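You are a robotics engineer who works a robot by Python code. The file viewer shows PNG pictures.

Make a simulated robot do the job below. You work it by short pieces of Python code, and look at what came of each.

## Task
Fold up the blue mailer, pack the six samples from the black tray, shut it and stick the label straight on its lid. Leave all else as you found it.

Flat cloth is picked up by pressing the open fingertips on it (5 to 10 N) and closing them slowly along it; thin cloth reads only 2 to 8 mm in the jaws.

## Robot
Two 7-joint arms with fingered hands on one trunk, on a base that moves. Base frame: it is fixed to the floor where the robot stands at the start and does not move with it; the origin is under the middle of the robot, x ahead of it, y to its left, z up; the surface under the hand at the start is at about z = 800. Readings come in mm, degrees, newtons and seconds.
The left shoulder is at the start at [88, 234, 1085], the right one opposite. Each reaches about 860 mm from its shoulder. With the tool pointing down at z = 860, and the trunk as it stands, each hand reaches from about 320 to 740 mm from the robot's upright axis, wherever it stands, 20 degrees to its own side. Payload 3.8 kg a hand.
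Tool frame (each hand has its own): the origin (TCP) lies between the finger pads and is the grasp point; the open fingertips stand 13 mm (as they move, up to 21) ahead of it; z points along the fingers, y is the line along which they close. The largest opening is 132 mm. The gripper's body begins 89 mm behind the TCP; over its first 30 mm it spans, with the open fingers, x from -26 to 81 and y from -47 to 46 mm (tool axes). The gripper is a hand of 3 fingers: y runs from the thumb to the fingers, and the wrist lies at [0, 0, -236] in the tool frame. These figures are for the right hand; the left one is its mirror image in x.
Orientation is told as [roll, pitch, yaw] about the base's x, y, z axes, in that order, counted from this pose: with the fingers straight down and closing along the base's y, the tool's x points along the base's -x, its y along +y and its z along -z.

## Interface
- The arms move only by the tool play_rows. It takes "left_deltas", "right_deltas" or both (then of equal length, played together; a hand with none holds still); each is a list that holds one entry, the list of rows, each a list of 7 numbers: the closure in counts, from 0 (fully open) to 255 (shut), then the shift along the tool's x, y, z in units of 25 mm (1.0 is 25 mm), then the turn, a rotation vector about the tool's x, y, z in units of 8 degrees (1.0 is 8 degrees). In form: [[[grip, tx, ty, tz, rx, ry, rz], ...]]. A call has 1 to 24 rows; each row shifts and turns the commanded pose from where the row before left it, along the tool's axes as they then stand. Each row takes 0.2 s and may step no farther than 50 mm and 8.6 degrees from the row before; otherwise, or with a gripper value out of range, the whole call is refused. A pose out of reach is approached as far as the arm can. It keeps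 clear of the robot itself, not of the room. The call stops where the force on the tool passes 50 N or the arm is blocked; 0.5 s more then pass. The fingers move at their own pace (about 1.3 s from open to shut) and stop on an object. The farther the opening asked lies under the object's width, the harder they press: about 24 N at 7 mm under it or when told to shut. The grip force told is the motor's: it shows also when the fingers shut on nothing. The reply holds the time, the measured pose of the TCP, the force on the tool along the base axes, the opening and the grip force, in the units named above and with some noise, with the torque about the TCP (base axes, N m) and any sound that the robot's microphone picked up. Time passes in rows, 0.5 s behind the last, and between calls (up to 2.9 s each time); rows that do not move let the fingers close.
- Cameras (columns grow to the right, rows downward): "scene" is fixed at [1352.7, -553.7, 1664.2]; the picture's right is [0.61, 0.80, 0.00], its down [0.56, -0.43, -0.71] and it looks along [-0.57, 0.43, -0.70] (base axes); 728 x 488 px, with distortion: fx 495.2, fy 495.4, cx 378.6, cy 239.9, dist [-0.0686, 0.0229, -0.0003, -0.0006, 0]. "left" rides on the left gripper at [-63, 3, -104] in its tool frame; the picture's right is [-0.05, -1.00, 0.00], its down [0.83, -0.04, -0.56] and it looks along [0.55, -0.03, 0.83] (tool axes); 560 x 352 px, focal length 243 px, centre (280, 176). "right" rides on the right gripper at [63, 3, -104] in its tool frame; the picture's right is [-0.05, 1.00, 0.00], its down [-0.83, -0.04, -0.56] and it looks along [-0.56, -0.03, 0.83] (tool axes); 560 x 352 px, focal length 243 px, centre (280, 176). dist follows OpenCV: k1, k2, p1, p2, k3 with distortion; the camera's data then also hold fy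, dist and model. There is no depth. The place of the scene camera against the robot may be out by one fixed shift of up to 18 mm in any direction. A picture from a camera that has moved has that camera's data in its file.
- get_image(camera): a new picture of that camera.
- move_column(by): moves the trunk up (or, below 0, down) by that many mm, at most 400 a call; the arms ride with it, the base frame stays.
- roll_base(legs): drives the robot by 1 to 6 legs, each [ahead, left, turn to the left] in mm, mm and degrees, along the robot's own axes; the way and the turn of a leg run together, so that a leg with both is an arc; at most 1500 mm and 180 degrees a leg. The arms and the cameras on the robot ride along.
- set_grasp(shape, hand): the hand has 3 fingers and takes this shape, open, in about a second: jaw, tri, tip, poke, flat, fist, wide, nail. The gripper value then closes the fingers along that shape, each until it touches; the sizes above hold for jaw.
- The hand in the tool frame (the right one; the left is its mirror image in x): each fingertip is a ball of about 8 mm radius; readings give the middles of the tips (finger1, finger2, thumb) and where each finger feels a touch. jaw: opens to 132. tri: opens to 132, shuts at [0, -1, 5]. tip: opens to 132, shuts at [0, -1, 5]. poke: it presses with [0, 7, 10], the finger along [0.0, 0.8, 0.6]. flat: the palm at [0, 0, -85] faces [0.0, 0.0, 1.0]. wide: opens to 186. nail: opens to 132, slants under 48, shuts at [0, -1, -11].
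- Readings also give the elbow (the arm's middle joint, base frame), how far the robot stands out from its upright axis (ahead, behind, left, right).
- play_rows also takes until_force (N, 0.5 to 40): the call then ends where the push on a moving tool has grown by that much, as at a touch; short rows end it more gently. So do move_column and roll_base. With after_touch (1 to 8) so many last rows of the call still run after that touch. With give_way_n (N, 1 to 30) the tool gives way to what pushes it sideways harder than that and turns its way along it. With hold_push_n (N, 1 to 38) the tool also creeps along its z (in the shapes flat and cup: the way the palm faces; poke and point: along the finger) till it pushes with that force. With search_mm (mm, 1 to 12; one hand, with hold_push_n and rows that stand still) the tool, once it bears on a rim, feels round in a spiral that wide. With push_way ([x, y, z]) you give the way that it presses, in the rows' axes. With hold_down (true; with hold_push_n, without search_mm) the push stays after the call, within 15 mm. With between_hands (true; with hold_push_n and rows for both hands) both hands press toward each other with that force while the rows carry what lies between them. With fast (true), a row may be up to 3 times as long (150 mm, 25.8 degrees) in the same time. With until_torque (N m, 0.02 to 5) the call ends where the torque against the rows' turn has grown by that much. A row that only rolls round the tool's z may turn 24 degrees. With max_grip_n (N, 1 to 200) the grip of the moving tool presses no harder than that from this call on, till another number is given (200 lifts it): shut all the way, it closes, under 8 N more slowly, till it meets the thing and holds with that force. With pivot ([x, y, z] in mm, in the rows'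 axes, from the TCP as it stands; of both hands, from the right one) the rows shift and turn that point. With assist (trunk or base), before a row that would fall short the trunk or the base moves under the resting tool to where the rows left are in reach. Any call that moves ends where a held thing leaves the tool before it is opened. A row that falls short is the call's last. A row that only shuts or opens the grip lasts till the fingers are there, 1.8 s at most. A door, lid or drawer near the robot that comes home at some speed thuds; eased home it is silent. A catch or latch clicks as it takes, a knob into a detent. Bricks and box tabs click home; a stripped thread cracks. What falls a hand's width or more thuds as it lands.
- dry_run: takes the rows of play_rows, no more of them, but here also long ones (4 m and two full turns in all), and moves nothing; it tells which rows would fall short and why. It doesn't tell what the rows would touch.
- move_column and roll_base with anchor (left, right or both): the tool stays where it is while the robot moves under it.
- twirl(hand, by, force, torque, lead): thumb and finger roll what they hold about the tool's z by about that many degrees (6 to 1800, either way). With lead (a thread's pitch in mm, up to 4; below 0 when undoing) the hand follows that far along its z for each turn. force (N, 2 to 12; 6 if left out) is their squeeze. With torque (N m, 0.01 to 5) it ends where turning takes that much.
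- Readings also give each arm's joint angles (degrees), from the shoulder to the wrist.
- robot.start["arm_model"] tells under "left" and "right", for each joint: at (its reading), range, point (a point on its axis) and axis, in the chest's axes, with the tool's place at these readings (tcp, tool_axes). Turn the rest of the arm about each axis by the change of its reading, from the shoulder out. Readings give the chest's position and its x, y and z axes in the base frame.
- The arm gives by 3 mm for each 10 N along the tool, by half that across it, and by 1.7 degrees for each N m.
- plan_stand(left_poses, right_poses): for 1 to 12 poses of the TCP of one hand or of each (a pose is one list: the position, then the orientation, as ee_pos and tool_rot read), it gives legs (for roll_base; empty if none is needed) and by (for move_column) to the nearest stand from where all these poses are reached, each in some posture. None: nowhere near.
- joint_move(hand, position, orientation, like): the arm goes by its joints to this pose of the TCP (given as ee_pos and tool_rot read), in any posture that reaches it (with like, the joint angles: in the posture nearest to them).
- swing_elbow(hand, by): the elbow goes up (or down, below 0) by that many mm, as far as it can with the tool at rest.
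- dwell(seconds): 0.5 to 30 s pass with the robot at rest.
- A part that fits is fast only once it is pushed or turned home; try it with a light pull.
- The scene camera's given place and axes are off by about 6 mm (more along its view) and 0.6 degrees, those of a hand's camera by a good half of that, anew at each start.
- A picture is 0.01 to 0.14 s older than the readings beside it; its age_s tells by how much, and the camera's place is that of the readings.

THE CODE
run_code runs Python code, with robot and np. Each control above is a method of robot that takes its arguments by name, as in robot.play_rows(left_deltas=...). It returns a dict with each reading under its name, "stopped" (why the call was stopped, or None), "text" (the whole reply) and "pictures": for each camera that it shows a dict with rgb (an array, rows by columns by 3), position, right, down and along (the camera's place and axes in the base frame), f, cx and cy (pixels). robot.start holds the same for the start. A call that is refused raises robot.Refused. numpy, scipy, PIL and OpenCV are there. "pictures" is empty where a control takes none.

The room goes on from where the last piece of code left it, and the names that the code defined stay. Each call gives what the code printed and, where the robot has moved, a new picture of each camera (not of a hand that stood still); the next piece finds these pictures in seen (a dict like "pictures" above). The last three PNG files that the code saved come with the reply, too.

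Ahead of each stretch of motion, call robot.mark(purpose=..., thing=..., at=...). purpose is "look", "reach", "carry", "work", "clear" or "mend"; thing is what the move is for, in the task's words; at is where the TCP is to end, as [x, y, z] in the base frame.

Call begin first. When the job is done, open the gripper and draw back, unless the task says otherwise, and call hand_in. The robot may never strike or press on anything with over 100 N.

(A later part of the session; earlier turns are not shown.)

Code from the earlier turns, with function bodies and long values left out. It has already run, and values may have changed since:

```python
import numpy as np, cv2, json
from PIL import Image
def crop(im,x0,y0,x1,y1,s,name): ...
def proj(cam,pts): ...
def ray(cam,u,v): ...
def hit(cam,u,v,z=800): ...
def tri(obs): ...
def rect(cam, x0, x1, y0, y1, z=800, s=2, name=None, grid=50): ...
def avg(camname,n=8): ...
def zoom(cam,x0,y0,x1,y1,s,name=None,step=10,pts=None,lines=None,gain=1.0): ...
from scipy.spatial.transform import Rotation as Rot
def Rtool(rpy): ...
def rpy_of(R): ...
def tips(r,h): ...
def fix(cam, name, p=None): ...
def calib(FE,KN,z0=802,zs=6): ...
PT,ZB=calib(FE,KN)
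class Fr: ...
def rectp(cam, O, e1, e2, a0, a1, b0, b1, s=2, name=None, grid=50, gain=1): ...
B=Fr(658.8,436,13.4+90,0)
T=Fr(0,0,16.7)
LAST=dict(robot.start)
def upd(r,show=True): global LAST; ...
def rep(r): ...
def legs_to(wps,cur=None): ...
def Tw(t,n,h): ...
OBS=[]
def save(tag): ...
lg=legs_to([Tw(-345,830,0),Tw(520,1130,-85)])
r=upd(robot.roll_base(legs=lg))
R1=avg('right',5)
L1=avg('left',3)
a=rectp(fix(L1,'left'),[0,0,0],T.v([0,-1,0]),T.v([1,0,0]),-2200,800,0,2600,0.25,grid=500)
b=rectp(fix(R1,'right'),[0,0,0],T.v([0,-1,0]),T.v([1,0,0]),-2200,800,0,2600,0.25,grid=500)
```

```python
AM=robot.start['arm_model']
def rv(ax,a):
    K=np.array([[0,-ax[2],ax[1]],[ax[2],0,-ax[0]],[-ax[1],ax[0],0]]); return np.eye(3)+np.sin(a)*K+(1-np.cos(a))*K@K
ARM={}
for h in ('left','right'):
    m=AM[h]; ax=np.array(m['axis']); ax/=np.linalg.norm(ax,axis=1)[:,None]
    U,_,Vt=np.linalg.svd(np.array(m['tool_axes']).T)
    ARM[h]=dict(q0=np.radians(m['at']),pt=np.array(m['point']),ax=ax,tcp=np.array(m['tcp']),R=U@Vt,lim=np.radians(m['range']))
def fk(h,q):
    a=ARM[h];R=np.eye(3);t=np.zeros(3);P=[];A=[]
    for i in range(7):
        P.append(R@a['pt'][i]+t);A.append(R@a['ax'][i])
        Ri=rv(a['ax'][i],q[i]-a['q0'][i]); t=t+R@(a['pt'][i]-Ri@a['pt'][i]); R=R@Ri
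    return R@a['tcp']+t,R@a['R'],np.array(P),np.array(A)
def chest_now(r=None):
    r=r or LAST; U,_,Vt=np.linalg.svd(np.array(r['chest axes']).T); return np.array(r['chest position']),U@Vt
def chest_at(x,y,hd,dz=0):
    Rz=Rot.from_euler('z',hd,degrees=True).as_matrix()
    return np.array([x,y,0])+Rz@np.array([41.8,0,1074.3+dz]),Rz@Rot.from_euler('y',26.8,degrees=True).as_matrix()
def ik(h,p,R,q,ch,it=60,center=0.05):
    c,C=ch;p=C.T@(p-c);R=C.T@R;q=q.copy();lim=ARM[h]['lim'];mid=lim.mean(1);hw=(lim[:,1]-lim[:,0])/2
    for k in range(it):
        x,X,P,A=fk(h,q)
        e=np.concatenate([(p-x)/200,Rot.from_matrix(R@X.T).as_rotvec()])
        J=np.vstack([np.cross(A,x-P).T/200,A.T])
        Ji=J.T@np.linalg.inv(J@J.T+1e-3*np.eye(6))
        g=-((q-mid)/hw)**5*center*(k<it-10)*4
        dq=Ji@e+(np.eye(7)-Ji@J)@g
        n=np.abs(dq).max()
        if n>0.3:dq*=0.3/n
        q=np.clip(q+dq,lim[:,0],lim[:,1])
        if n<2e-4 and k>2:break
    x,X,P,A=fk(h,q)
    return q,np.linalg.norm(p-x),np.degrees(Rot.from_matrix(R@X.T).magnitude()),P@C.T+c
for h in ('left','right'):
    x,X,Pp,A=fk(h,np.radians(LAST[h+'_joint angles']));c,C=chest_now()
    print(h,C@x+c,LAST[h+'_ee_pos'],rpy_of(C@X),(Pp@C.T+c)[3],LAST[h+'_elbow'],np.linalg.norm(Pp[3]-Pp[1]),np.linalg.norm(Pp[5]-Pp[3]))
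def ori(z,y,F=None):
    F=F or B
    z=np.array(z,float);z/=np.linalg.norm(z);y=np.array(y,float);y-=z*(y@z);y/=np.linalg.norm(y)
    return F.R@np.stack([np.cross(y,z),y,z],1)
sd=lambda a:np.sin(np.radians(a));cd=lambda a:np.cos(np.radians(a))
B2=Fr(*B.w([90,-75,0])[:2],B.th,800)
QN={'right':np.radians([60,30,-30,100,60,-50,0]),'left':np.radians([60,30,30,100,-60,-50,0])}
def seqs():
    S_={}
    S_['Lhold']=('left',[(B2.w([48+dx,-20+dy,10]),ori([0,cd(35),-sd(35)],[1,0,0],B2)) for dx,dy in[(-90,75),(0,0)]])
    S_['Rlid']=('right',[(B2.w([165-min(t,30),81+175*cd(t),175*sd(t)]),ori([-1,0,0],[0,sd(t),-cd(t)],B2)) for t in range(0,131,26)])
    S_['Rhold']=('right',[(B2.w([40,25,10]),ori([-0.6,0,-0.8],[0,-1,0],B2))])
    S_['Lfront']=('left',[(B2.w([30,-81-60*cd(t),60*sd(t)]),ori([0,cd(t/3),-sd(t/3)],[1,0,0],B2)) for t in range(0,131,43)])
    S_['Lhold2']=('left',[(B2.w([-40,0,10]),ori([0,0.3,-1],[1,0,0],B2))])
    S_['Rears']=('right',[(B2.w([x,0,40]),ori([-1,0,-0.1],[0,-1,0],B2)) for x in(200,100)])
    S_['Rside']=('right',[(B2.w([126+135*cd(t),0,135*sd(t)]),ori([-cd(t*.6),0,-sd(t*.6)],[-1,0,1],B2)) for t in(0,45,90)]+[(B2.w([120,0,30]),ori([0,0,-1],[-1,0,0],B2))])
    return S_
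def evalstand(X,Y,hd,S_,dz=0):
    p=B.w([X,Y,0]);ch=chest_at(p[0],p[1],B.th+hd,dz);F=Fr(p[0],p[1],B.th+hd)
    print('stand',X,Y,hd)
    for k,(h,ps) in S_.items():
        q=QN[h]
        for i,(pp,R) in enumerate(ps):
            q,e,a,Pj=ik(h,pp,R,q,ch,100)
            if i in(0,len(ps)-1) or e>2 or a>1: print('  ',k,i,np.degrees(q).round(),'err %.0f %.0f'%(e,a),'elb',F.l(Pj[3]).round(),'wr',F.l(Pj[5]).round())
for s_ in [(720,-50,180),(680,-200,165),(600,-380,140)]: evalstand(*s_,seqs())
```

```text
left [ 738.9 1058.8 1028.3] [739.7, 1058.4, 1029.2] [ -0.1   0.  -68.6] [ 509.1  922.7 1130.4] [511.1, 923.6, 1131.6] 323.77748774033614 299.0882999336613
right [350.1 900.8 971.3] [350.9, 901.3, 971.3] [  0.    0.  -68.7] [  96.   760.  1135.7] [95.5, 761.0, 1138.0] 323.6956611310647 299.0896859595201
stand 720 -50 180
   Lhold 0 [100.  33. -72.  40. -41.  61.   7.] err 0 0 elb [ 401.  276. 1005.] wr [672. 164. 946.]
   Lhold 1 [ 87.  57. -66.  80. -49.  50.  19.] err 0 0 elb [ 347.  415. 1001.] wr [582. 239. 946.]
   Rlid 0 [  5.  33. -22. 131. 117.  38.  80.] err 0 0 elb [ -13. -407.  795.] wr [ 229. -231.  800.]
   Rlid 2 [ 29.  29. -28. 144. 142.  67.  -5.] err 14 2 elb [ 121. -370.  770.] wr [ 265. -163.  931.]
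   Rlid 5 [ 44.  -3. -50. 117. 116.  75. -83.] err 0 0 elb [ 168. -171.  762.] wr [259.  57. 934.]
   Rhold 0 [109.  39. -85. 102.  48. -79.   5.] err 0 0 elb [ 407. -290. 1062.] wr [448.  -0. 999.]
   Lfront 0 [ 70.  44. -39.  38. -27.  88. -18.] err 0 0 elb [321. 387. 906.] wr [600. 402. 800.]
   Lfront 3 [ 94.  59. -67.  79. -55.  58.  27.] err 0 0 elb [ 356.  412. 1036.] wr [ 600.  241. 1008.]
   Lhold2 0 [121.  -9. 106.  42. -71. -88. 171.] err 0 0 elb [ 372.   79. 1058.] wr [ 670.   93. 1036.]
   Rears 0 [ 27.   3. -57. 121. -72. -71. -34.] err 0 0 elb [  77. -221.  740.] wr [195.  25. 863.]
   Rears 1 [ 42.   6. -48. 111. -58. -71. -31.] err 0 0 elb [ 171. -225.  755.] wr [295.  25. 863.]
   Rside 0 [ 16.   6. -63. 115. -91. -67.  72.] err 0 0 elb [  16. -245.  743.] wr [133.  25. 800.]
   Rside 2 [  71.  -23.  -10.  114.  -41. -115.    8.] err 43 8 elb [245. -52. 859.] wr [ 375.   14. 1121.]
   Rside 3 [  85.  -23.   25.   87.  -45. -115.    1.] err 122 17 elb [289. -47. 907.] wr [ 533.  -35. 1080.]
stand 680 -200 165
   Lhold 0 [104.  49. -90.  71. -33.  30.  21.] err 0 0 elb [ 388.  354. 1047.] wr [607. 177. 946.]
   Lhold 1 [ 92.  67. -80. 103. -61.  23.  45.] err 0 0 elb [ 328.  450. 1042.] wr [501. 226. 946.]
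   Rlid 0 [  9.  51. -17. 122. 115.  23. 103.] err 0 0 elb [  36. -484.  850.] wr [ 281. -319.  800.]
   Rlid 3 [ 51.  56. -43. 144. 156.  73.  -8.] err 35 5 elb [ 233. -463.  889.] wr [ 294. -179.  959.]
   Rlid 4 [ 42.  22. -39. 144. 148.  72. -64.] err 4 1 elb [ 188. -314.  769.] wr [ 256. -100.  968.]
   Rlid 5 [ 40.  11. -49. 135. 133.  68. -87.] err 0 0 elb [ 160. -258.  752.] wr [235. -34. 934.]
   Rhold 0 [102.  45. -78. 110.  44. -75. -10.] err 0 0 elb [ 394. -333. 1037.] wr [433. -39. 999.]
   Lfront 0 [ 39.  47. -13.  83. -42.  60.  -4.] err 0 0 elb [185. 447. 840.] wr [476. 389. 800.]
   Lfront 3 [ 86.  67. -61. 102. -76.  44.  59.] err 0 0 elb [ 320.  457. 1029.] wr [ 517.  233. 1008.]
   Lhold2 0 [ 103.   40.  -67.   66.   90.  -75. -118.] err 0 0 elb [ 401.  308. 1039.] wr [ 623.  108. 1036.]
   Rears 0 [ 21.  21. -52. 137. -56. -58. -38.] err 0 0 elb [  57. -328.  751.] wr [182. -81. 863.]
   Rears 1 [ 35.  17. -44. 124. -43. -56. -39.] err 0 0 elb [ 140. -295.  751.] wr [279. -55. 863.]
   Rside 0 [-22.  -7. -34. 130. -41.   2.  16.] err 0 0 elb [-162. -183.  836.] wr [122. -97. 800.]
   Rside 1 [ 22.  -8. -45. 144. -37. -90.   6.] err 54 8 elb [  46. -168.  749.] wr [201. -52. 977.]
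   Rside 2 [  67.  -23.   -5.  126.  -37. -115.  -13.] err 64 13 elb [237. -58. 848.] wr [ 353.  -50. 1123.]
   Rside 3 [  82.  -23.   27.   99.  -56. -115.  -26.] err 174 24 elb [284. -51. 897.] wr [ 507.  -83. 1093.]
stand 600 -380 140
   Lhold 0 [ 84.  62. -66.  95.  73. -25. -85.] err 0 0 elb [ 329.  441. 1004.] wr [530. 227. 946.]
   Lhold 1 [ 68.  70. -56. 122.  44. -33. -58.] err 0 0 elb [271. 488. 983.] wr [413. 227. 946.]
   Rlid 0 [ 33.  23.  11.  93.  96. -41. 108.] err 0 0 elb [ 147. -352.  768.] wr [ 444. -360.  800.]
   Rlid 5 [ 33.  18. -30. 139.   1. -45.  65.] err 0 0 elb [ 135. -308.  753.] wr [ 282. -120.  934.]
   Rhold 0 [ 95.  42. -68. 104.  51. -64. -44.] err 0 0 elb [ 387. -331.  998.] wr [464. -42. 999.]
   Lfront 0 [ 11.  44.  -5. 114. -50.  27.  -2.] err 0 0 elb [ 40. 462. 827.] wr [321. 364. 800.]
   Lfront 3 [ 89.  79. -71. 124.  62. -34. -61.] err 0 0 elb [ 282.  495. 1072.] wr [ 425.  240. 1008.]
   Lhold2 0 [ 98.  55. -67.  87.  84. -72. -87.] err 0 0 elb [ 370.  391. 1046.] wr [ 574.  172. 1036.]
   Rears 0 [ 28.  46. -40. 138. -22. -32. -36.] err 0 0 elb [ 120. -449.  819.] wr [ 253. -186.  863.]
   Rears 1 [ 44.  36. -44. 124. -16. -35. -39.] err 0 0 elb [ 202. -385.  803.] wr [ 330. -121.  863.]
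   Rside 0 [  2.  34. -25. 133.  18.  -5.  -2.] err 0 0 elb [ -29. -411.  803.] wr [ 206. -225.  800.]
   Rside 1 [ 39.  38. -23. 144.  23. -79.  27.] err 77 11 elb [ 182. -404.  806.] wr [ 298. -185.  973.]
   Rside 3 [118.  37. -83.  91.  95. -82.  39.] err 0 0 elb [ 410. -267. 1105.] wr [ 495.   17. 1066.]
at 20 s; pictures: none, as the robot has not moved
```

```python
def rvs(ax,a):
    K=np.array([[0,-ax[2],ax[1]],[ax[2],0,-ax[0]],[-ax[1],ax[0],0]]); return np.eye(3)+np.sin(a)[:,None,None]*K+(1-np.cos(a))[:,None,None]*(K@K)
def fkv(h,Q,n=7):
    a=ARM[h];N=len(Q);R=np.tile(np.eye(3),(N,1,1));t=np.zeros((N,3));P=[];A=[]
    for i in range(n):
        P.append(R@a['pt'][i]+t);A.append(R@a['ax'][i])
        Ri=rvs(a['ax'][i],Q[:,i]-a['q0'][i]); t=t+np.einsum('nij,nj->ni',R,a['pt'][i]-Ri@a['pt'][i]); R=R@Ri
    return R,t,np.stack(P,1),np.stack(A,1)
def segd(P,a,b):
    ab=b-a;t=np.clip(((P-a)@ab)/(ab@ab),0,1);return np.linalg.norm(P-a-t[...,None]*ab,axis=-1)
Q3=np.radians(np.arange(-144,145,6.))
def allik(h,p,R,ch):
    a=ARM[h];c,C=ch;p=C.T@(p-c);R=C.T@R
    wl=a['R'].T@(a['pt'][5]-a['tcp']);W=p+R@wl
    Q=np.zeros((len(Q3),7));Q[:,0]=1.1;Q[:,1]=0.6;Q[:,2]=Q3;Q[:,3]=1.5
    for k in range(25):
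        Rr,t,P,A=fkv(h,Q,4);w=Rr@a['pt'][5]+t
        J=np.cross(A,w[:,None]-P)[:,[0,1,3]].transpose(0,2,1)
        dq=np.linalg.solve(J.transpose(0,2,1)@J+100*np.eye(3),np.einsum('nij,ni->nj',J,W-w)[...,None])[...,0]
        dq*=np.minimum(1,0.5/(np.abs(dq).max(1)+1e-9))[:,None];Q[:,[0,1,3]]+=dq
    Rr,t,P,A=fkv(h,Q,4);w=Rr@a['pt'][5]+t;ok=np.linalg.norm(w-W,axis=1)<2
    out=[]
    a5,a6,a7=a['ax'][4:7]
    for sg in(1,-1):
        Qs=Q.copy()
        M=Rr.transpose(0,2,1)@R@a['R'].T   # = R5 R6 R7
        z=M@a7; ang=np.arccos(np.clip(z@a5,-1,1))
        # q6 such that angle(a5,R6 a7)=ang
        g=np.radians(np.arange(-180,181,.5));v=rvs(a6,g-a['q0'][5])@a7;an=np.arccos(np.clip(v@a5,-1,1))
        flip=an[360]>1.5
        m=(g*sg>=0);gg=g[m];aa=an[m];o=np.argsort(aa);Qs[:,5]=np.interp(ang,aa[o],gg[o])
        v=rvs(a6,Qs[:,5]-a['q0'][5])@a7
        def angle(ax,u,v):
            u=u-np.outer(u@ax,ax);v=v-np.outer(v@ax,ax);return np.arctan2(np.cross(u,v)@ax,(u*v).sum(1))
        d5=angle(a5,v,z);Qs[:,4]=(d5+a['q0'][4]+np.pi)%(2*np.pi)-np.pi
        M7=(rvs(a5,d5)@rvs(a6,Qs[:,5]-a['q0'][5])).transpose(0,2,1)@M
        d7=angle(a7,np.tile(a6,(len(Q),1)),M7@a6);Qs[:,6]=(d7+a['q0'][6]+np.pi)%(2*np.pi)-np.pi
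        lm=np.degrees(np.minimum(Qs-a['lim'][:,0],a['lim'][:,1]-Qs)).min(1)
        E=P[:,3];pts=np.stack([E,(E+w)/2,w,np.tile((W+p)/2,(len(Q),1))],1)
        bc=(segd(pts,np.array([0,0,-20.]),np.array([0,0,-300.]))-165-55).min(1)
        mg=np.where(ok,np.minimum(lm,bc/4),-99)
        out.append((Qs,mg,E@C.T+c))
    return [np.concatenate(x) for x in zip(*out)]
def bestpath(h,ps,ch,q0=None,extra=None):
    sol=[allik(h,p,R,ch) for p,R in ps];V=None;bk=[]
    for i,(Q,mg,E) in enumerate(sol):
        mg=np.minimum(mg,25)
        if extra: mg=np.minimum(mg,extra(Q,E,ps[i]))
        if V is None:
            V=mg.copy()
            if q0 is not None: V=np.where(np.abs(Q-q0).max(1)<0.5,V,-99)
        else:
            D=np.abs(Q[:,None]-sol[i-1][0][None]).max(2)
            M=np.where(D<0.9,V[None]-0.5*D,-99);b=M.argmax(1);bk.append(b);V=np.minimum(M.max(1),mg)
    j=V.argmax();best=V[j];js=[j]
    for b in bk[::-1]: j=b[j];js.append(j)
    js=js[::-1]
    return best,[np.degrees(s[0][j]).round() for s,j in zip(sol,js)],[s[2][j] for s,j in zip(sol,js)]
def tablecl(Q,E,ps):
    e=T.l(E);over=(e[:,0]<959+60)&(e[:,1]<482+60)
    return np.where(over,(E[:,2]-870)/4,25)
def seqs():
    S_={}
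    S_['Lhold']=('left',[(B2.w([48+dx,-20+dy,10]),ori([0,cd(35),-sd(35)],[1,0,0],B2)) for dx,dy in[(-90,75),(0,0)]])
    S_['Rlid']=('right',[(B2.w([165-min(t,30),81+175*cd(t),175*sd(t)]),ori([-1,0,0],[0,sd(t),-cd(t)],B2)) for t in range(0,131,13)])
    S_['Rhold']=('right',[(B2.w([40,25,10]),ori([-0.6,0,-0.8],[0,1,0],B2))])
    S_['Rhold_']=('right',[(B2.w([40,25,10]),ori([-0.6,0,-0.8],[0,-1,0],B2))])
    S_['Lfront']=('left',[(B2.w([30,-81-60*cd(t),60*sd(t)]),ori([0,cd(t/3),-sd(t/3)],[1,0,0],B2)) for t in range(0,131,26)])
    S_['Lhold2']=('left',[(B2.w([-40,0,10]),ori([0,0.3,-1],[1,0,0],B2))])
    S_['Rears']=('right',[(B2.w([x,0,40]),ori([-1,0,-0.2],[0,1,0],B2)) for x in(200,100)])
    S_['Rears_']=('right',[(B2.w([x,0,40]),ori([-1,0,-0.2],[0,-1,0],B2)) for x in(200,100)])
    S_['Rside']=('right',[(B2.w([126+135*cd(t),0,135*sd(t)]),ori([-cd(20+t*.4),0,-sd(20+t*.4)],[-1,0,1],B2)) for t in(0,22,45,68,90)]+[(B2.w([90,0,90]),ori([-.3,0,-1],[-1,0,0],B2)),(B2.w([120,0,30]),ori([0,0,-1],[-1,0,0],B2))])
    return S_
def evalstand(X,Y,hd,S_,dz=0,verb=False):
    p=B.w([X,Y,0]);ch=chest_at(p[0],p[1],B.th+hd,dz);o={}
    for k,(h,ps) in S_.items():
        b,qs,Es=bestpath(h,ps,ch,extra=tablecl);o[k]=round(float(b))
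        if verb: print(k,qs[0],qs[-1],B.l(Es[0]),B.l(Es[-1]))
    print((X,Y,hd,dz),o)
import time;t0=time.time()
SS=seqs()
for dz in (0,80):
  for s_ in [(720,-50,180),(720,-150,180),(680,-200,165),(720,-250,165),(600,-380,140),(660,-420,145),(520,-500,130),(400,-560,110),(250,-580,90),(90,-580,90)]: evalstand(*s_,SS,dz)
print(time.time()-t0)
```

```text
(720, -50, 180, 0) {'Lhold': 25, 'Rlid': -2, 'Rhold': 25, 'Rhold_': 25, 'Lfront': 25, 'Lhold2': 25, 'Rears': 1, 'Rears_': 1, 'Rside': -14}
(720, -150, 180, 0) {'Lhold': -99, 'Rlid': -7, 'Rhold': 25, 'Rhold_': 25, 'Lfront': 25, 'Lhold2': -99, 'Rears': 4, 'Rears_': 4, 'Rside': -10}
(680, -200, 165, 0) {'Lhold': 25, 'Rlid': -3, 'Rhold': 25, 'Rhold_': 25, 'Lfront': 25, 'Lhold2': 25, 'Rears': 2, 'Rears_': 2, 'Rside': -11}
(720, -250, 165, 0) {'Lhold': 25, 'Rlid': 3, 'Rhold': 25, 'Rhold_': 25, 'Lfront': 25, 'Lhold2': 25, 'Rears': 6, 'Rears_': 6, 'Rside': -8}
(600, -380, 140, 0) {'Lhold': 23, 'Rlid': 5, 'Rhold': 25, 'Rhold_': 25, 'Lfront': 15, 'Lhold2': 25, 'Rears': 4, 'Rears_': 4, 'Rside': -10}
(660, -420, 145, 0) {'Lhold': 25, 'Rlid': 14, 'Rhold': 25, 'Rhold_': 25, 'Lfront': 25, 'Lhold2': 25, 'Rears': 11, 'Rears_': 11, 'Rside': -2}
(520, -500, 130, 0) {'Lhold': 24, 'Rlid': 11, 'Rhold': 25, 'Rhold_': 25, 'Lfront': 8, 'Lhold2': 25, 'Rears': 13, 'Rears_': 13, 'Rside': 2}
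(400, -560, 110, 0) {'Lhold': 13, 'Rlid': -99, 'Rhold': 25, 'Rhold_': 25, 'Lfront': -5, 'Lhold2': 25, 'Rears': 25, 'Rears_': 25, 'Rside': 20}
(250, -580, 90, 0) {'Lhold': 7, 'Rlid': -99, 'Rhold': 25, 'Rhold_': 25, 'Lfront': -9, 'Lhold2': 23, 'Rears': 25, 'Rears_': 25, 'Rside': 24}
(90, -580, 90, 0) {'Lhold': 16, 'Rlid': -99, 'Rhold': 25, 'Rhold_': 25, 'Lfront': -10, 'Lhold2': 25, 'Rears': 25, 'Rears_': 25, 'Rside': 24}
(720, -50, 180, 80) {'Lhold': -99, 'Rlid': 8, 'Rhold': 25, 'Rhold_': 25, 'Lfront': -99, 'Lhold2': 25, 'Rears': 10, 'Rears_': 10, 'Rside': -5}
(720, -150, 180, 80) {'Lhold': -99, 'Rlid': 3, 'Rhold': 25, 'Rhold_': 25, 'Lfront': -99, 'Lhold2': -99, 'Rears': 13, 'Rears_': 13, 'Rside': -3}
(680, -200, 165, 80) {'Lhold': 25, 'Rlid': 6, 'Rhold': 25, 'Rhold_': 25, 'Lfront': 25, 'Lhold2': 25, 'Rears': 10, 'Rears_': 10, 'Rside': -3}
(720, -250, 165, 80) {'Lhold': 25, 'Rlid': 12, 'Rhold': 25, 'Rhold_': 25, 'Lfront': 25, 'Lhold2': 17, 'Rears': 18, 'Rears_': 18, 'Rside': 0}
(600, -380, 140, 80) {'Lhold': 25, 'Rlid': 14, 'Rhold': 25, 'Rhold_': 25, 'Lfront': 22, 'Lhold2': 25, 'Rears': 16, 'Rears_': 16, 'Rside': -2}
(660, -420, 145, 80) {'Lhold': 25, 'Rlid': 22, 'Rhold': 25, 'Rhold_': 25, 'Lfront': 24, 'Lhold2': 25, 'Rears': 23, 'Rears_': 23, 'Rside': 7}
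(520, -500, 130, 80) {'Lhold': 25, 'Rlid': 20, 'Rhold': 25, 'Rhold_': 25, 'Lfront': 17, 'Lhold2': 25, 'Rears': 25, 'Rears_': 25, 'Rside': 8}
(400, -560, 110, 80) {'Lhold': 21, 'Rlid': -99, 'Rhold': 25, 'Rhold_': 25, 'Lfront': 5, 'Lhold2': 25, 'Rears': 25, 'Rears_': 25, 'Rside': 24}
(250, -580, 90, 80) {'Lhold': 16, 'Rlid': -99, 'Rhold': 25, 'Rhold_': 25, 'Lfront': 1, 'Lhold2': 25, 'Rears': 25, 'Rears_': 25, 'Rside': 24}
(90, -580, 90, 80) {'Lhold': 25, 'Rlid': -99, 'Rhold': 25, 'Rhold_': 25, 'Lfront': -1, 'Lhold2': 25, 'Rears': 25, 'Rears_': 25, 'Rside': 24}
7.83053994178772
at 20 s; pictures: none, as the robot has not moved
```

```python
for s_ in [(600,-520,132),(620,-480,138),(560,-540,128),(640,-500,135),(600,-500,135),(600,-540,135)]: evalstand(*s_,SS,0)
evalstand(600,-520,132,SS,0,True)
```

```text
(600, -520, 132, 0) {'Lhold': 25, 'Rlid': 23, 'Rhold': 25, 'Rhold_': 25, 'Lfront': 23, 'Lhold2': 25, 'Rears': 23, 'Rears_': 23, 'Rside': 12}
(620, -480, 138, 0) {'Lhold': 25, 'Rlid': 17, 'Rhold': 25, 'Rhold_': 25, 'Lfront': 24, 'Lhold2': 25, 'Rears': 16, 'Rears_': 16, 'Rside': 4}
(560, -540, 128, 0) {'Lhold': 25, 'Rlid': 23, 'Rhold': 25, 'Rhold_': 25, 'Lfront': 17, 'Lhold2': 25, 'Rears': 25, 'Rears_': 25, 'Rside': 14}
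(640, -500, 135, 0) {'Lhold': 25, 'Rlid': 24, 'Rhold': 25, 'Rhold_': 25, 'Lfront': 24, 'Lhold2': 25, 'Rears': 24, 'Rears_': 24, 'Rside': 12}
(600, -500, 135, 0) {'Lhold': 25, 'Rlid': 18, 'Rhold': 25, 'Rhold_': 25, 'Lfront': 23, 'Lhold2': 25, 'Rears': 18, 'Rears_': 18, 'Rside': 7}
(600, -540, 135, 0) {'Lhold': 25, 'Rlid': 23, 'Rhold': 25, 'Rhold_': 25, 'Lfront': 24, 'Lhold2': 25, 'Rears': 24, 'Rears_': 24, 'Rside': 13}
Lhold [  80.   46.  -48.   75. -111.   37.   87.] [  55.   32.  -18.  105. -138.   63.   90.] [  85.3 -510.4  949.8] [ 157.7 -562.6  827.2]
Rlid [ 74.  12.  60.  45.  61. -77.  83.] [ 40.   1.   0. 121.  47. -54.  17.] [ 570.5 -100.7  861.7] [ 651.3 -251.2  753.9]
Rhold [ 129.   38. -120.   79.  -75.   19.  -72.] [ 129.   38. -120.   79.  -75.   19.  -72.] [ 526.1  -44.6 1156.3] [ 526.1  -44.6 1156.3]
Rhold_ [ 129.   38. -120.   79.  -75.   19.  108.] [ 129.   38. -120.   79.  -75.   19.  108.] [ 526.2  -44.5 1156.3] [ 526.2  -44.5 1156.3]
Lfront [ 22.  18.   6. 109. -92.  38.  24.] [  62.   39.  -18.  107. -131.   75.   94.] [ 299.7 -686.8  752.9] [ 120.7 -553.8  868.5]
Lhold2 [ 127.   41. -120.   60.  -51.   49.   79.] [ 127.   41. -120.   60.  -51.   49.   79.] [ 118.6 -412.5 1146.2] [ 118.6 -412.5 1146.2]
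Rears [  31.   15.    0.  121. -125.   53. -123.] [  45.   17.  -12.  106. -133.   43. -114.] [ 745.  -220.8  750.9] [ 681.3 -170.3  772.4]
Rears_ [  31.   15.    0.  121. -125.   53.   57.] [  45.   17.  -12.  106. -133.   43.   66.] [ 745.1 -220.7  750.9] [ 681.4 -170.2  772.4]
Rside [ 23.  25.   0. 126.  57. -54. -29.] [105.  29. -60.  66.  77. -97.  10.] [ 813.9 -209.3  764.9] [ 506.7  -53.7 1034.6]
(600, -520, 132, 0) {'Lhold': 25, 'Rlid': 23, 'Rhold': 25, 'Rhold_': 25, 'Lfront': 23, 'Lhold2': 25, 'Rears': 23, 'Rears_': 23, 'Rside': 12}
at 20 s; pictures: none, as the robot has not moved
```

```python
B0=Fr(658.8,436,103.4,0)
def Bw(X,Y,h): p=B0.w([X,Y,0]); return (p[0],p[1],B0.th+h)
lg=legs_to([Bw(590,-530,130)]); print(lg)
robot.mark(purpose='reach',thing='blue mailer',at=[float(v) for v in B.w([320,-280,970])])
r=upd(robot.roll_base(legs=lg)); print(r['robot x, y, heading'],B.l(list(r['robot x, y, heading'][:2])+[0]))
```

```text
[[-22.88098673745292, 908.05973154475, -58.39999999999998]]
L: B[  -4.  -551.4 1029.1] rot[-0.1, 0.1, -127.3] F_B[-0.2  0.  -0.2] T[-0.03, 0.05, 0.02] w131.8 f0.0
R: B[ 316.6 -281.9  972.4] rot[0.0, 0.0, -127.2] F_B[-0.1  0.5 -0.1] T[0.03, 0.0, -0.01] w131.9 f0.1
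t 28.5 stopped None ['cut short: leg 1']
[1049.4, 1127.9, -127.1] [ 582.5 -540.3    0. ]
at 28 s; pictures: scene, right, left
```

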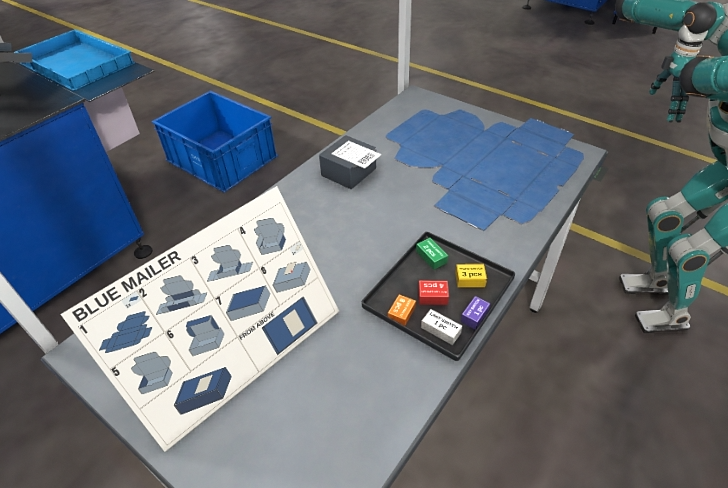

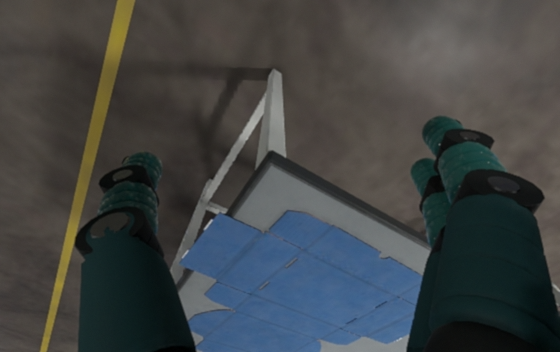

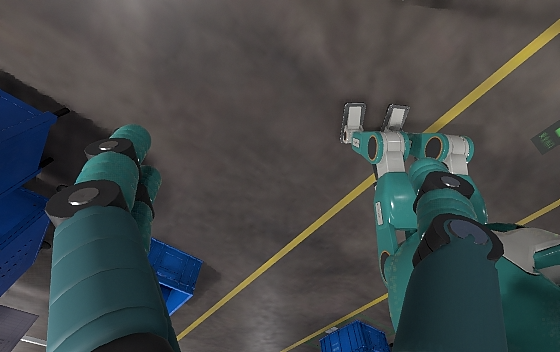

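```python
save('corner')
from scipy.spatial.transform import Slerp
from scipy.interpolate import PchipInterpolator
GR={'left':0,'right':0}
def pose(h,r=None):
    r=r or LAST; return np.array(r[h+'_ee_pos'],float),Rtool(r[h+'_tool_rot'])
def g_of(w,full=132): return float(np.clip(255*(1-w/full),0,255))
def dense(h,wps,start=None,n=400):
    # wps: list of (p,R,grip or None); smooth curve through them
    p0,R0=start if start is not None else pose(h)
    Ps=[p0]+[np.array(w[0],float) for w in wps];Rs=[R0]+[w[1] for w in wps]
    for i in range(1,len(Rs)):
        if Rs[i] is None: Rs[i]=Rs[i-1]
    Gs=[GR[h]]
    for w in wps: Gs.append(Gs[-1] if len(w)<3 or w[2] is None else w[2])
    return np.array(Ps),Rot.from_matrix(np.array(Rs)),np.array(Gs,float)
def sample(h,wps,step=40,ang=7.5,N=None,start=None,smooth=True,ease=True):
    Ps,Rs,Gs=dense(h,wps,start)
    L=np.array([max(np.linalg.norm(Ps[i+1]-Ps[i])/step,np.degrees((Rs[i].inv()*Rs[i+1]).magnitude())/ang,1e-3) for i in range(len(Ps)-1)])
    s=np.concatenate([[0],np.cumsum(L)])
    fp=PchipInterpolator(s,B0.l(Ps)) if smooth and len(s)>2 else (lambda u:np.stack([np.interp(u,s,B0.l(Ps)[:,k]) for k in range(3)],-1))
    sl=Slerp(s,Rs)
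    n=N or max(1,int(np.ceil(s[-1]*1.02+(1.2 if ease and s[-1]>2 else 0))))
    w=np.ones(n)
    if ease and n>3: w[0]=w[-1]=0.45
    u=np.minimum(np.cumsum(w)/w.sum()*s[-1],s[-1])
    return [(B0.w(fp(x)),sl(x).as_matrix(),float(np.interp(x,s,Gs))) for x in u]
def torows(h,seq,start=None):
    p,R=start if start is not None else pose(h);rows=[]
    for q,Q,g in seq:
        rows.append([round(g,1)]+[float(v) for v in R.T@(q-p)/25]+[float(v) for v in np.degrees(Rot.from_matrix(R.T@Q).as_rotvec())/8]);p,R=q,Q
    return rows
def mkrows(left=None,right=None,step=40,ang=7.5,N=None,smooth=True,ease=True,still=0):
    W={h:w for h,w in(('left',left),('right',right)) if w}
    n=N or max(len(sample(h,w,step,ang,smooth=smooth,ease=ease)) for h,w in W.items())
    while True:
        out={h:torows(h,sample(h,w,step,ang,n,smooth=smooth,ease=ease)) for h,w in W.items()}
        if all(np.linalg.norm(r[1:4])*25<=49.5 and np.linalg.norm(r[4:])*8<=8.55 for o in out.values() for r in o): break
        n+=1
    for h in out: out[h]+= [[out[h][-1][0],0,0,0,0,0,0]]*still
    return out
def dry(left=None,right=None,**k):
    o=mkrows(left,right,**k);n=len(next(iter(o.values())))
    if n>24:
        k=dict(k);W={h:w for h,w in(('left',left),('right',right)) if w};o={h:torows(h,sample(h,w,N=24)) for h,w in W.items()}
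    r=robot.dry_run(**{h+'_deltas':[v] for h,v in o.items()});print(n,'rows:',r['text']);return r
def play(o,show=True,**kw):
    n=len(next(iter(o.values())));k=int(np.ceil(n/24));m=int(np.ceil(n/k))
    for i in range(0,n,m):
        r=robot.play_rows(**{h+'_deltas':[v[i:i+m]] for h,v in o.items()},**kw)
        for h,v in o.items(): GR[h]=v[i:i+m][-1][0]
        upd(r,show and (i+m>=n or r['stopped'] is not None))
        if r['stopped']: break
    return r
def go(left=None,right=None,step=40,ang=7.5,N=None,smooth=True,ease=True,still=0,show=True,**kw):
    return play(mkrows(left,right,step,ang,N,smooth,ease,still),show,**kw)
def mark(purpose,thing,at): robot.mark(purpose=purpose,thing=thing,at=[round(float(v),1) for v in at])
# ---- box model
def rx(a): return Rot.from_euler('x',a,degrees=True).as_matrix()
def ry(a): return Rot.from_euler('y',a,degrees=True).as_matrix()
def rz(a): return Rot.from_euler('z',a,degrees=True).as_matrix()
def hinge(Tp,pt,R):
    Rp,tp=Tp;pt=np.array(pt,float);return Rp@R,tp+Rp@(pt-R@pt)
def panels(F,**a):
    g=lambda k:a.get(k,0.);I=(np.eye(3),np.zeros(3));o={}
    def add(n,Tp,pts): P=np.array([list(p)+[0] for p in pts],float);o[n]=F.w(P@Tp[0].T+Tp[1])
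    add('base',I,[(-126,-81),(126,-81),(126,81),(-126,81)])
    Tf=hinge(I,(0,-81,0),rx(-g('front')));add('front',Tf,[(-122,-81),(-122,-156),(122,-156),(122,-81)])
    Tb=hinge(I,(0,81,0),rx(g('back')));add('back',Tb,[(-122,81),(-122,157),(122,157),(122,81)])
    Tl=hinge(Tb,(0,157,0),rx(g('lid')));add('lid',Tl,[(-114,157),(-114,316),(114,316),(114,157)])
    Tt=hinge(Tl,(0,316,0),rx(g('tuck')));add('tuck',Tt,[(-110,316),(-110,368),(-104,380),(-92,385),(92,385),(104,380),(110,368),(110,316)])
    for s,n in((1,'R'),(-1,'L')):
        m=lambda P:[(s*x,y) for x,y in P]
        add('ef'+n,hinge(Tf,(s*122,0,0),ry(-s*g('ef'+n))),m([(122,-84),(199,-84),(199,-138),(176,-151),(122,-153)]))
        add('eb'+n,hinge(Tb,(s*122,0,0),ry(-s*g('eb'+n))),m([(122,84),(199,84),(199,138),(176,151),(122,154)]))
        add('dust'+n,hinge(Tl,(s*114,0,0),ry(-s*g('dust'+n))),m([(114,159),(140,170),(160,195),(180,228),(180,286),(114,310)]))
        To=hinge(I,(s*126,0,0),ry(-s*g('out'+n)));add('out'+n,To,m([(126,-81),(201,-81),(201,81),(126,81)]))
        Ts=hinge(To,(s*201,0,0),ry(-s*g('in'+n)/2));Ti=hinge(Ts,(s*208,0,0),ry(-s*g('in'+n)/2))
        add('in'+n,Ti,m([(208,-78),(281,-76),(281,76),(208,78)]))
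    return o
def lines(o): return [np.vstack([p,p[:1]]) for p in o.values()]
def over(camname,F,name,box=None,s=None,cam=None,gain=1.2,pts=None,**a):
    cam=fix(cam or seen[camname],camname)
    box=box or ((400,60,660,300) if camname=='scene' else (0,0,560,352));s=s or (5 if camname=='scene' else 2.5)
    ls=[]
    if F is not None:
        for l in lines(panels(F,**a)):
            for i in range(len(l)-1):
                P=np.linspace(l[i],l[i+1],8);P=P[(P-cam['position'])@cam['along']>15]
                if len(P)>1: ls.append(P)
    return zoom(cam,*box,s,name,lines=ls,gain=gain,pts=pts)
BX=Fr(658.8,436,103.4,800)
over('right',BX,'a.png',(160,130,460,352),5);over('scene',BX,'b.png',(370,90,630,250))
RL=ori([0,cd(45),-sd(45)],[1,0,0],B0); RL=B0.R@ry(-4.2)@B0.R.T@RL
print(B0.l(np.array([[12,58,5],[-12,58,5],[0,-58,4]])@RL.T+B0.w([0,0,0])))
RR=ori([-1,0,0],[0,0,-1],B0)
wl=[(B0.w([30,-250,960]),ori([0,.35,-1],[0.2,-1,0],B0),g_of(110)),(B0.w([48,-45,865]),RL,g_of(100))]
wr=[(B0.w([420,-60,930]),ori([-.5,.1,-1],[-.2,1,0],B0),60),(B0.w([350,178,830]),RR,g_of(45))]
dry(left=wl);dry(right=wr)
```

```text
[[ 57.5  12.    9.2]
 [ 58.7  -4.9  -7.7]
 [-57.6   2.8  -7.1]]
22 rows: left hand would fall short: row 14, 15, 16, 17, 18, 19, 20, 21, 22 (row 14: the arm would meet the other arm; short by 19.0 mm and 6.0 degrees; another posture of the arm reaches the last pose; with assist the robot looks for a place from which the rows are in reach)
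left fingertips at the last pose, as now bent (base frame): [[679.0, 565.0, 858.0], [663.0, 560.0, 875.0], [707.0, 418.0, 857.0]]
34 rows: every row is in reach
right fingertips at the last pose, as now bent (base frame): [[393.0, 727.0, 755.0], [416.0, 733.0, 755.0], [405.0, 731.0, 904.0]]
at 28 s; pictures: scene, a.png, b.png
```

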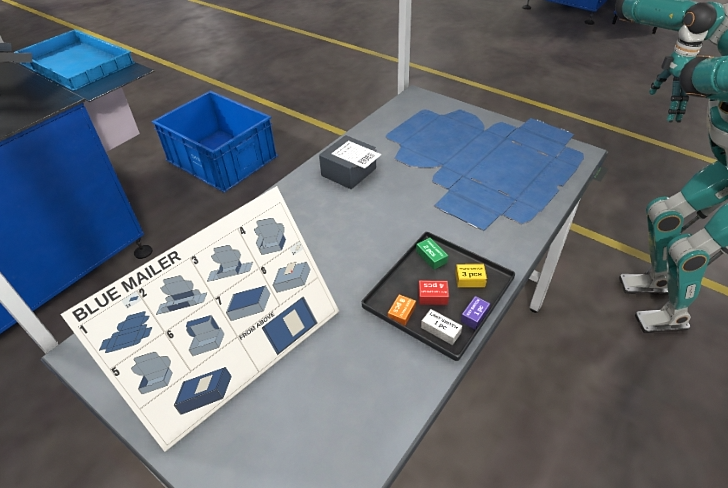

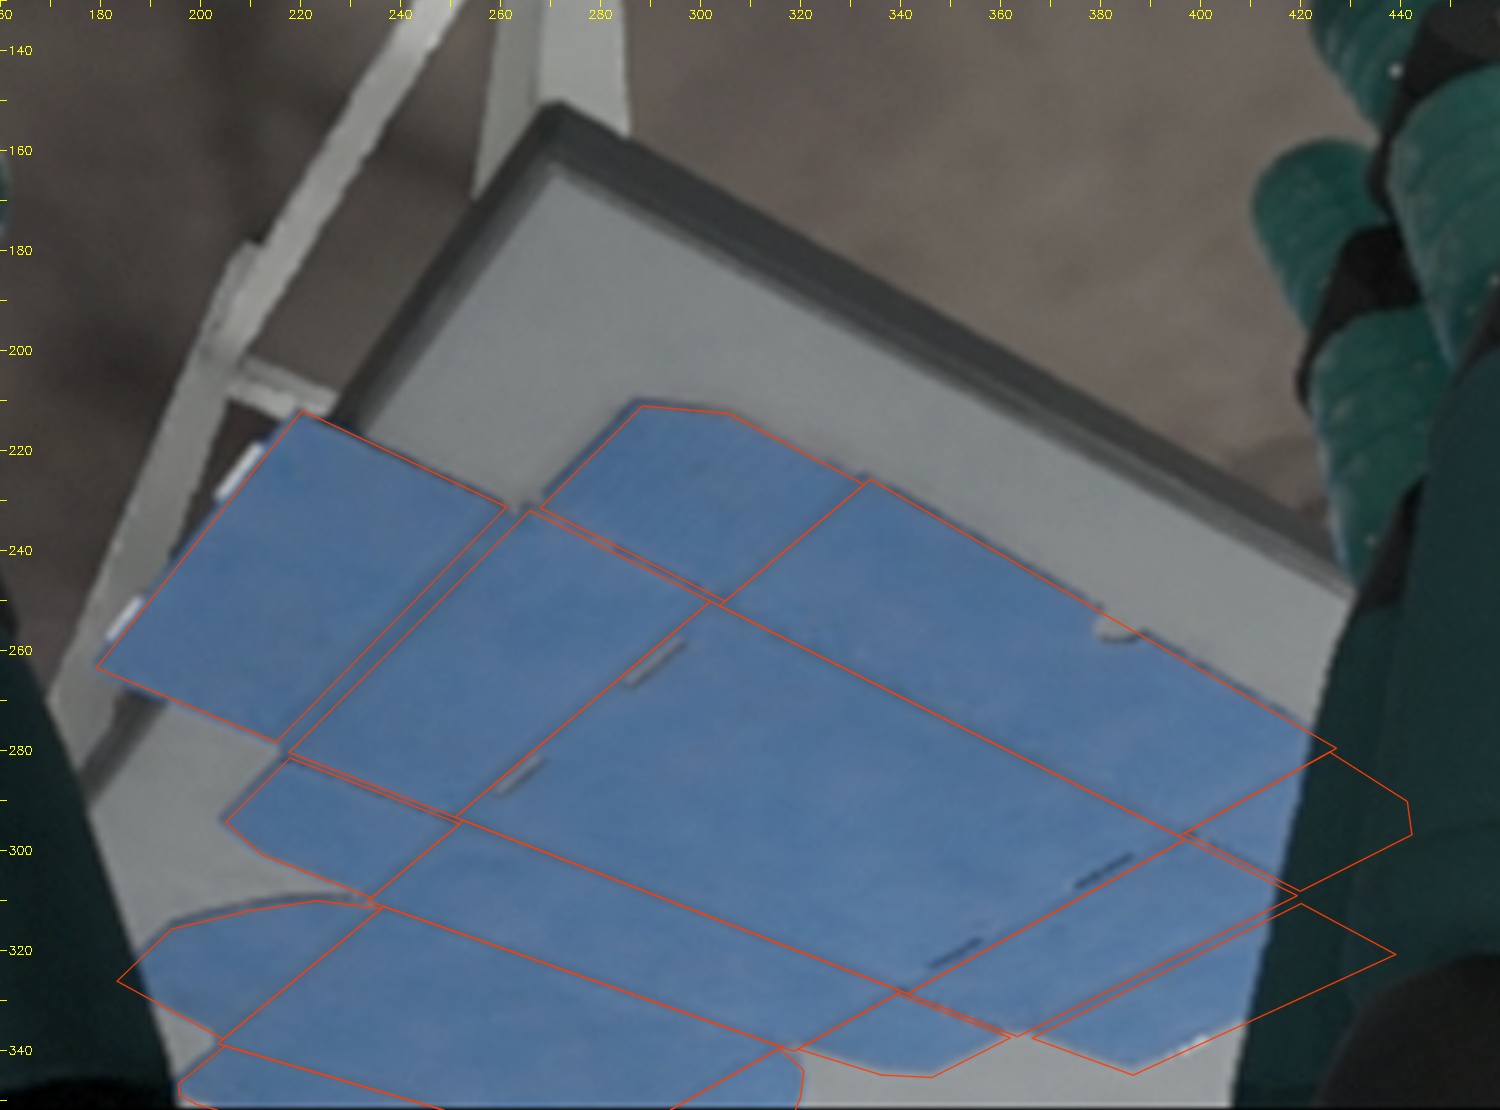

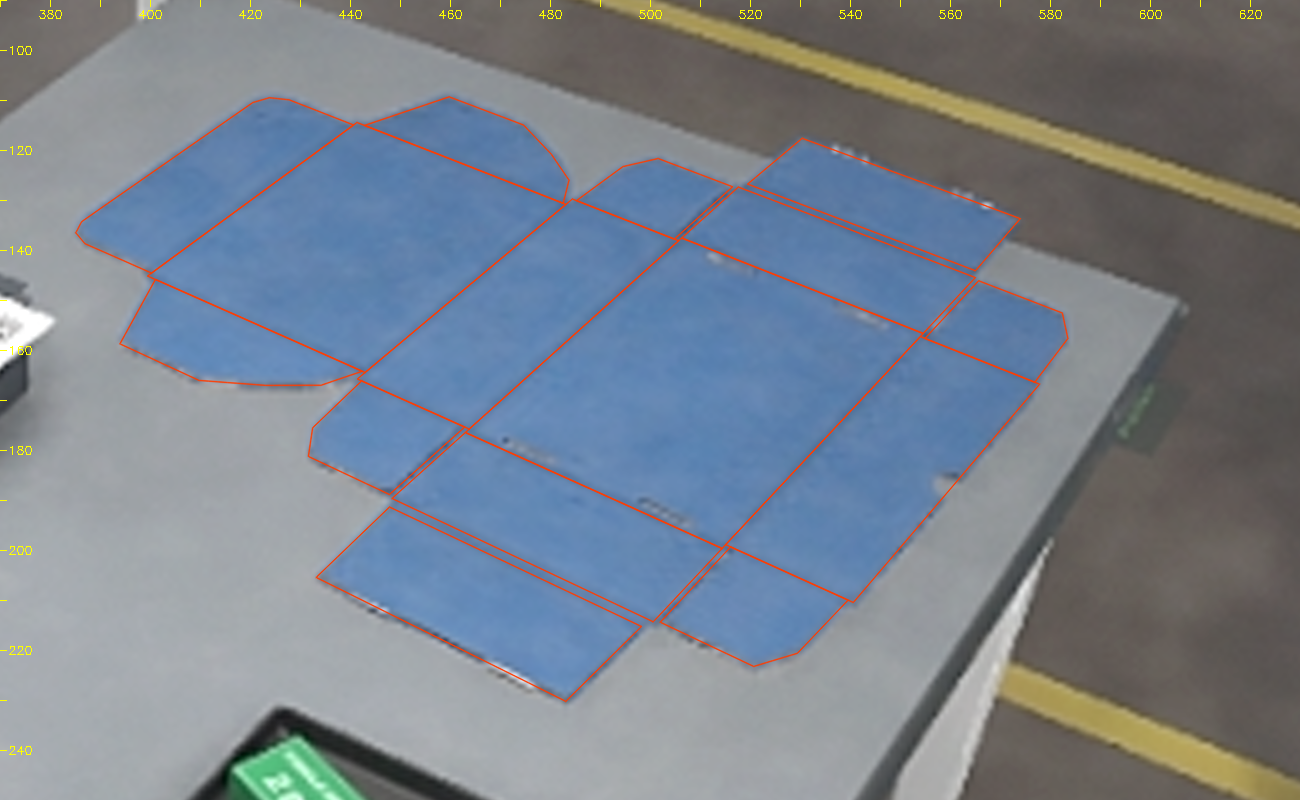

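```python
wr=[(B0.w([430,-40,920]),ori([-.6,.1,-.8],[-.1,1,0],B0),90),(B0.w([335,178,800]),RR,g_of(40))]
r=dry(right=wr)
if 'every row' in r['text']:
    mark('reach',"blue mailer: lid's side flap",wr[-1][0])
    go(right=wr,step=45,ang=8.3)
    print(LAST['right_joint angles'],LAST['right_fingertips'])
    pL=B0.w([48,-35,880])
    mark('reach','blue mailer: base panel',pL)
    r=upd(robot.joint_move(hand='left',position=[float(v) for v in pL],orientation=[float(v) for v in rpy_of(RL)],like=[84,55,-62,90,70,-30,-88]))
    print(LAST['left_joint angles'],B0.l(LAST['left_elbow']))
```

```text
34 rows: every row is in reach
right fingertips at the last pose, as now bent (base frame): [[396.0, 713.0, 726.0], [420.0, 718.0, 726.0], [408.0, 717.0, 875.0]]
L: B[  -4.1 -551.6 1029.3] rot[-0.1, 0.1, -127.3] F_B[ 0.3 -0.6 -0.5] T[-0.01, -0.01, 0.01] w131.8 f0.1
R: B[334.  179.1 801. ] rot[-90.2, 0.0, 13.7] F_B[-0.5  0.2 -0.9] T[-0.02, 0.0, 0.02] w39.3 f0.1
t 35.6 stopped None ["right joints allow a turn about the tool's z of: [100.0, -260.0]"]
[58.1, 43.7, -14.2, 48.6, 143.4, -54.3, 77.7] [[12.4, 27.5, 4.4], [-11.1, 28.5, 5.1], [-0.1, -29.6, 4.5]]
L: B[ 47.9 -34.5 879.6] rot[6.3, 44.8, 18.1] F_B[-0.3 -0.2  0.6] T[0.01, 0.03, 0.02] w131.8 f0.1
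R: B[335.1 176.9 799. ] rot[-89.8, 0.0, 13.7] F_B[-0.5 -0.4  0. ] T[-0.04, 0.0, -0.03] w39.7 f0.1
t 40.8 stopped None []
[99.8, 55.8, -67.3, 76.5, 87.5, -43.5, -85.4] [  45.2 -499.3 1053.5]
at 41 s; pictures: scene, right, left
```

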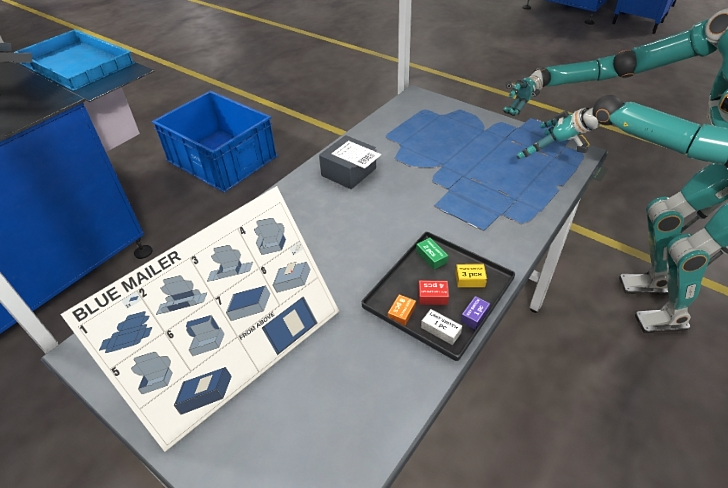

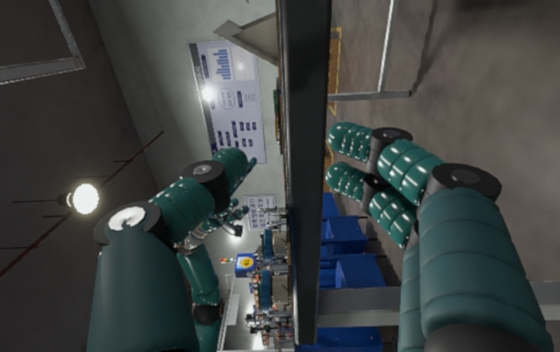

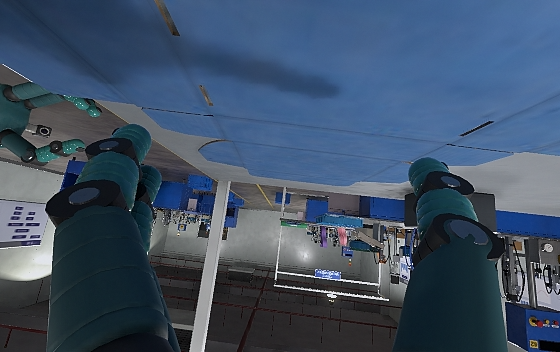

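```python
save('ready')
mark('reach','blue mailer: base panel',B0.w([44,-20,814]))
go(left=[(B0.w([44,-20,824]),RL,g_of(100))],step=20,show=False)
r=go(left=[(B0.w([44,-20,806]),RL)],step=3,ease=False,until_force=4)
print(B0.l(tips(LAST,'left')))
```

```text
L: B[ 43.2 -21.  819.8] rot[5.3, 45.0, 17.1] F_B[-0.1  0.2  0.4] T[0.02, 0.01, 0.01] w99.4 f0.1
R: B[335.2 176.8 799.1] rot[-89.8, 0.0, 13.7] F_B[ 0.3 -0.3  0.3] T[0.01, -0.03, 0.01] w39.7 f0.1
t 43.6 stopped stopped in row 4 (left hand): the force on the tool changed by as much as was asked; the commanded pose now lies on the row's line, as far along as the tool got ['left_touch: [[-16.9, 61.7, 14.3], -, -]', "left joints allow a turn about the tool's z of: [80.0, -260.0]", "stopped in row 4 (left hand): the force on the tool changed by as much as was asked; the commanded pose now lies on the row's line, as far along as the tool got"]
[[101.8 -25.3 811.8]
 [100.7  -9.1 827.6]
 [-15.4 -18.  812.9]]
at 44 s; pictures: scene, left
```

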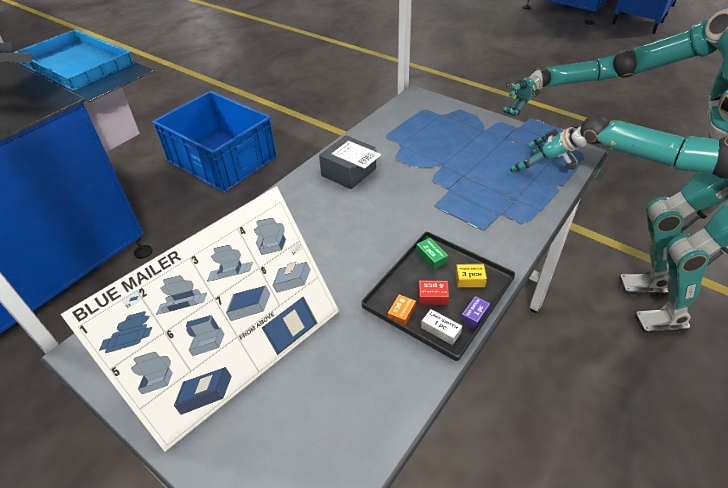

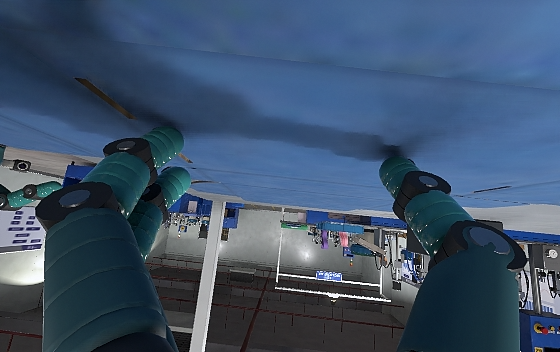

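```python
def way(h,d): return [float(v) for v in pose(h)[1].T@np.array(d,float)]
p,R=pose('left');print('touch',B0.l(p+R@np.array([-16.9,61.7,14.3])))
tgt=p+B0.v([100,-80,0])
mark('carry','blue mailer: slide it over the table corner',tgt)
o=mkrows(left=[(tgt,R)],step=12)
o['left']=[[GR['left'],0,0,0,0,0,0]]*3+o['left']
r=play(o,hold_push_n=8,push_way=way('left',[0,0,-1]),hold_down=True)
print(B0.l(tips(LAST,'left')))
```

```text
touch [106.2 -22.8 801.8]
L: B[142.4 -99.7 819.5] rot[4.8, 45.3, 16.6] F_B[-0.1  1.3  7.2] T[-0.23, 0.0, -0.04] w102.9 f3.9
R: B[335.4 176.8 799.5] rot[-89.8, 0.0, 13.7] F_B[ 1.1 -0.7  0.3] T[0.01, 0.04, 0.02] w39.7 f0.1
t 47.3 stopped None ['left_still pressing with: 8', 'left_touch: [[-16.4, 67.4, 12.8], -, [-5.1, -68.2, 12.0]]', "left joints allow a turn about the tool's z of: [250.0, -310.0]"]
[[ 205.2 -104.8  811.6]
 [ 200.   -88.   827. ]
 [  80.6  -96.4  813. ]]
at 47 s; pictures: scene, left
```

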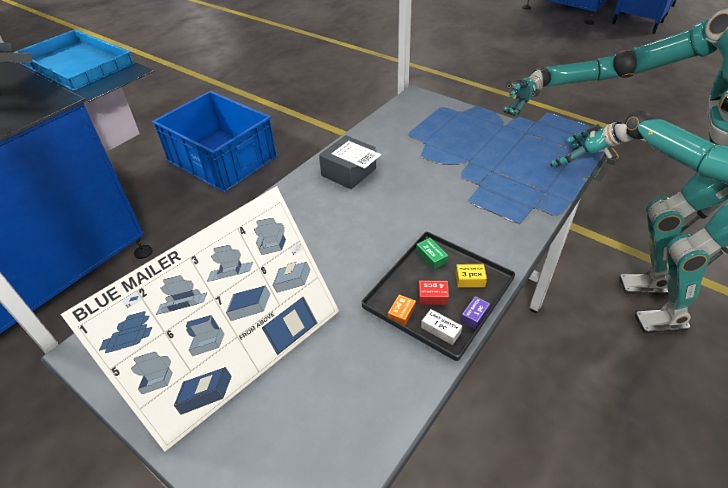

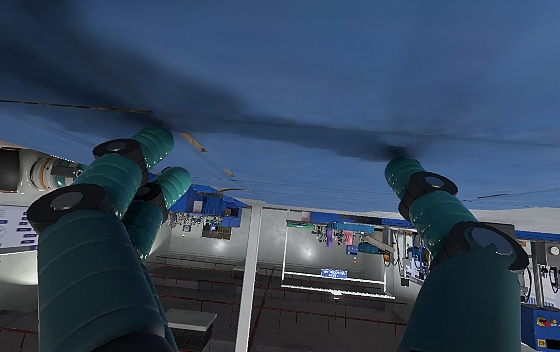

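```python
ZT=801.8
BX=Fr(*B0.w([100,-80,0])[:2],103.4,ZT)
Sc=avg('scene',4)
rectp(fix(Sc,'scene'),B0.w([0,0,ZT-1]),B0.v([1,0,0]),B0.v([0,1,0]),-260,420,-280,400,2,'a.png')
Rc=avg('right',2)
over('right',None,'b.png',cam=Rc,gain=1.4);
```

```text
at 47 s; pictures: a.png, b.png
```

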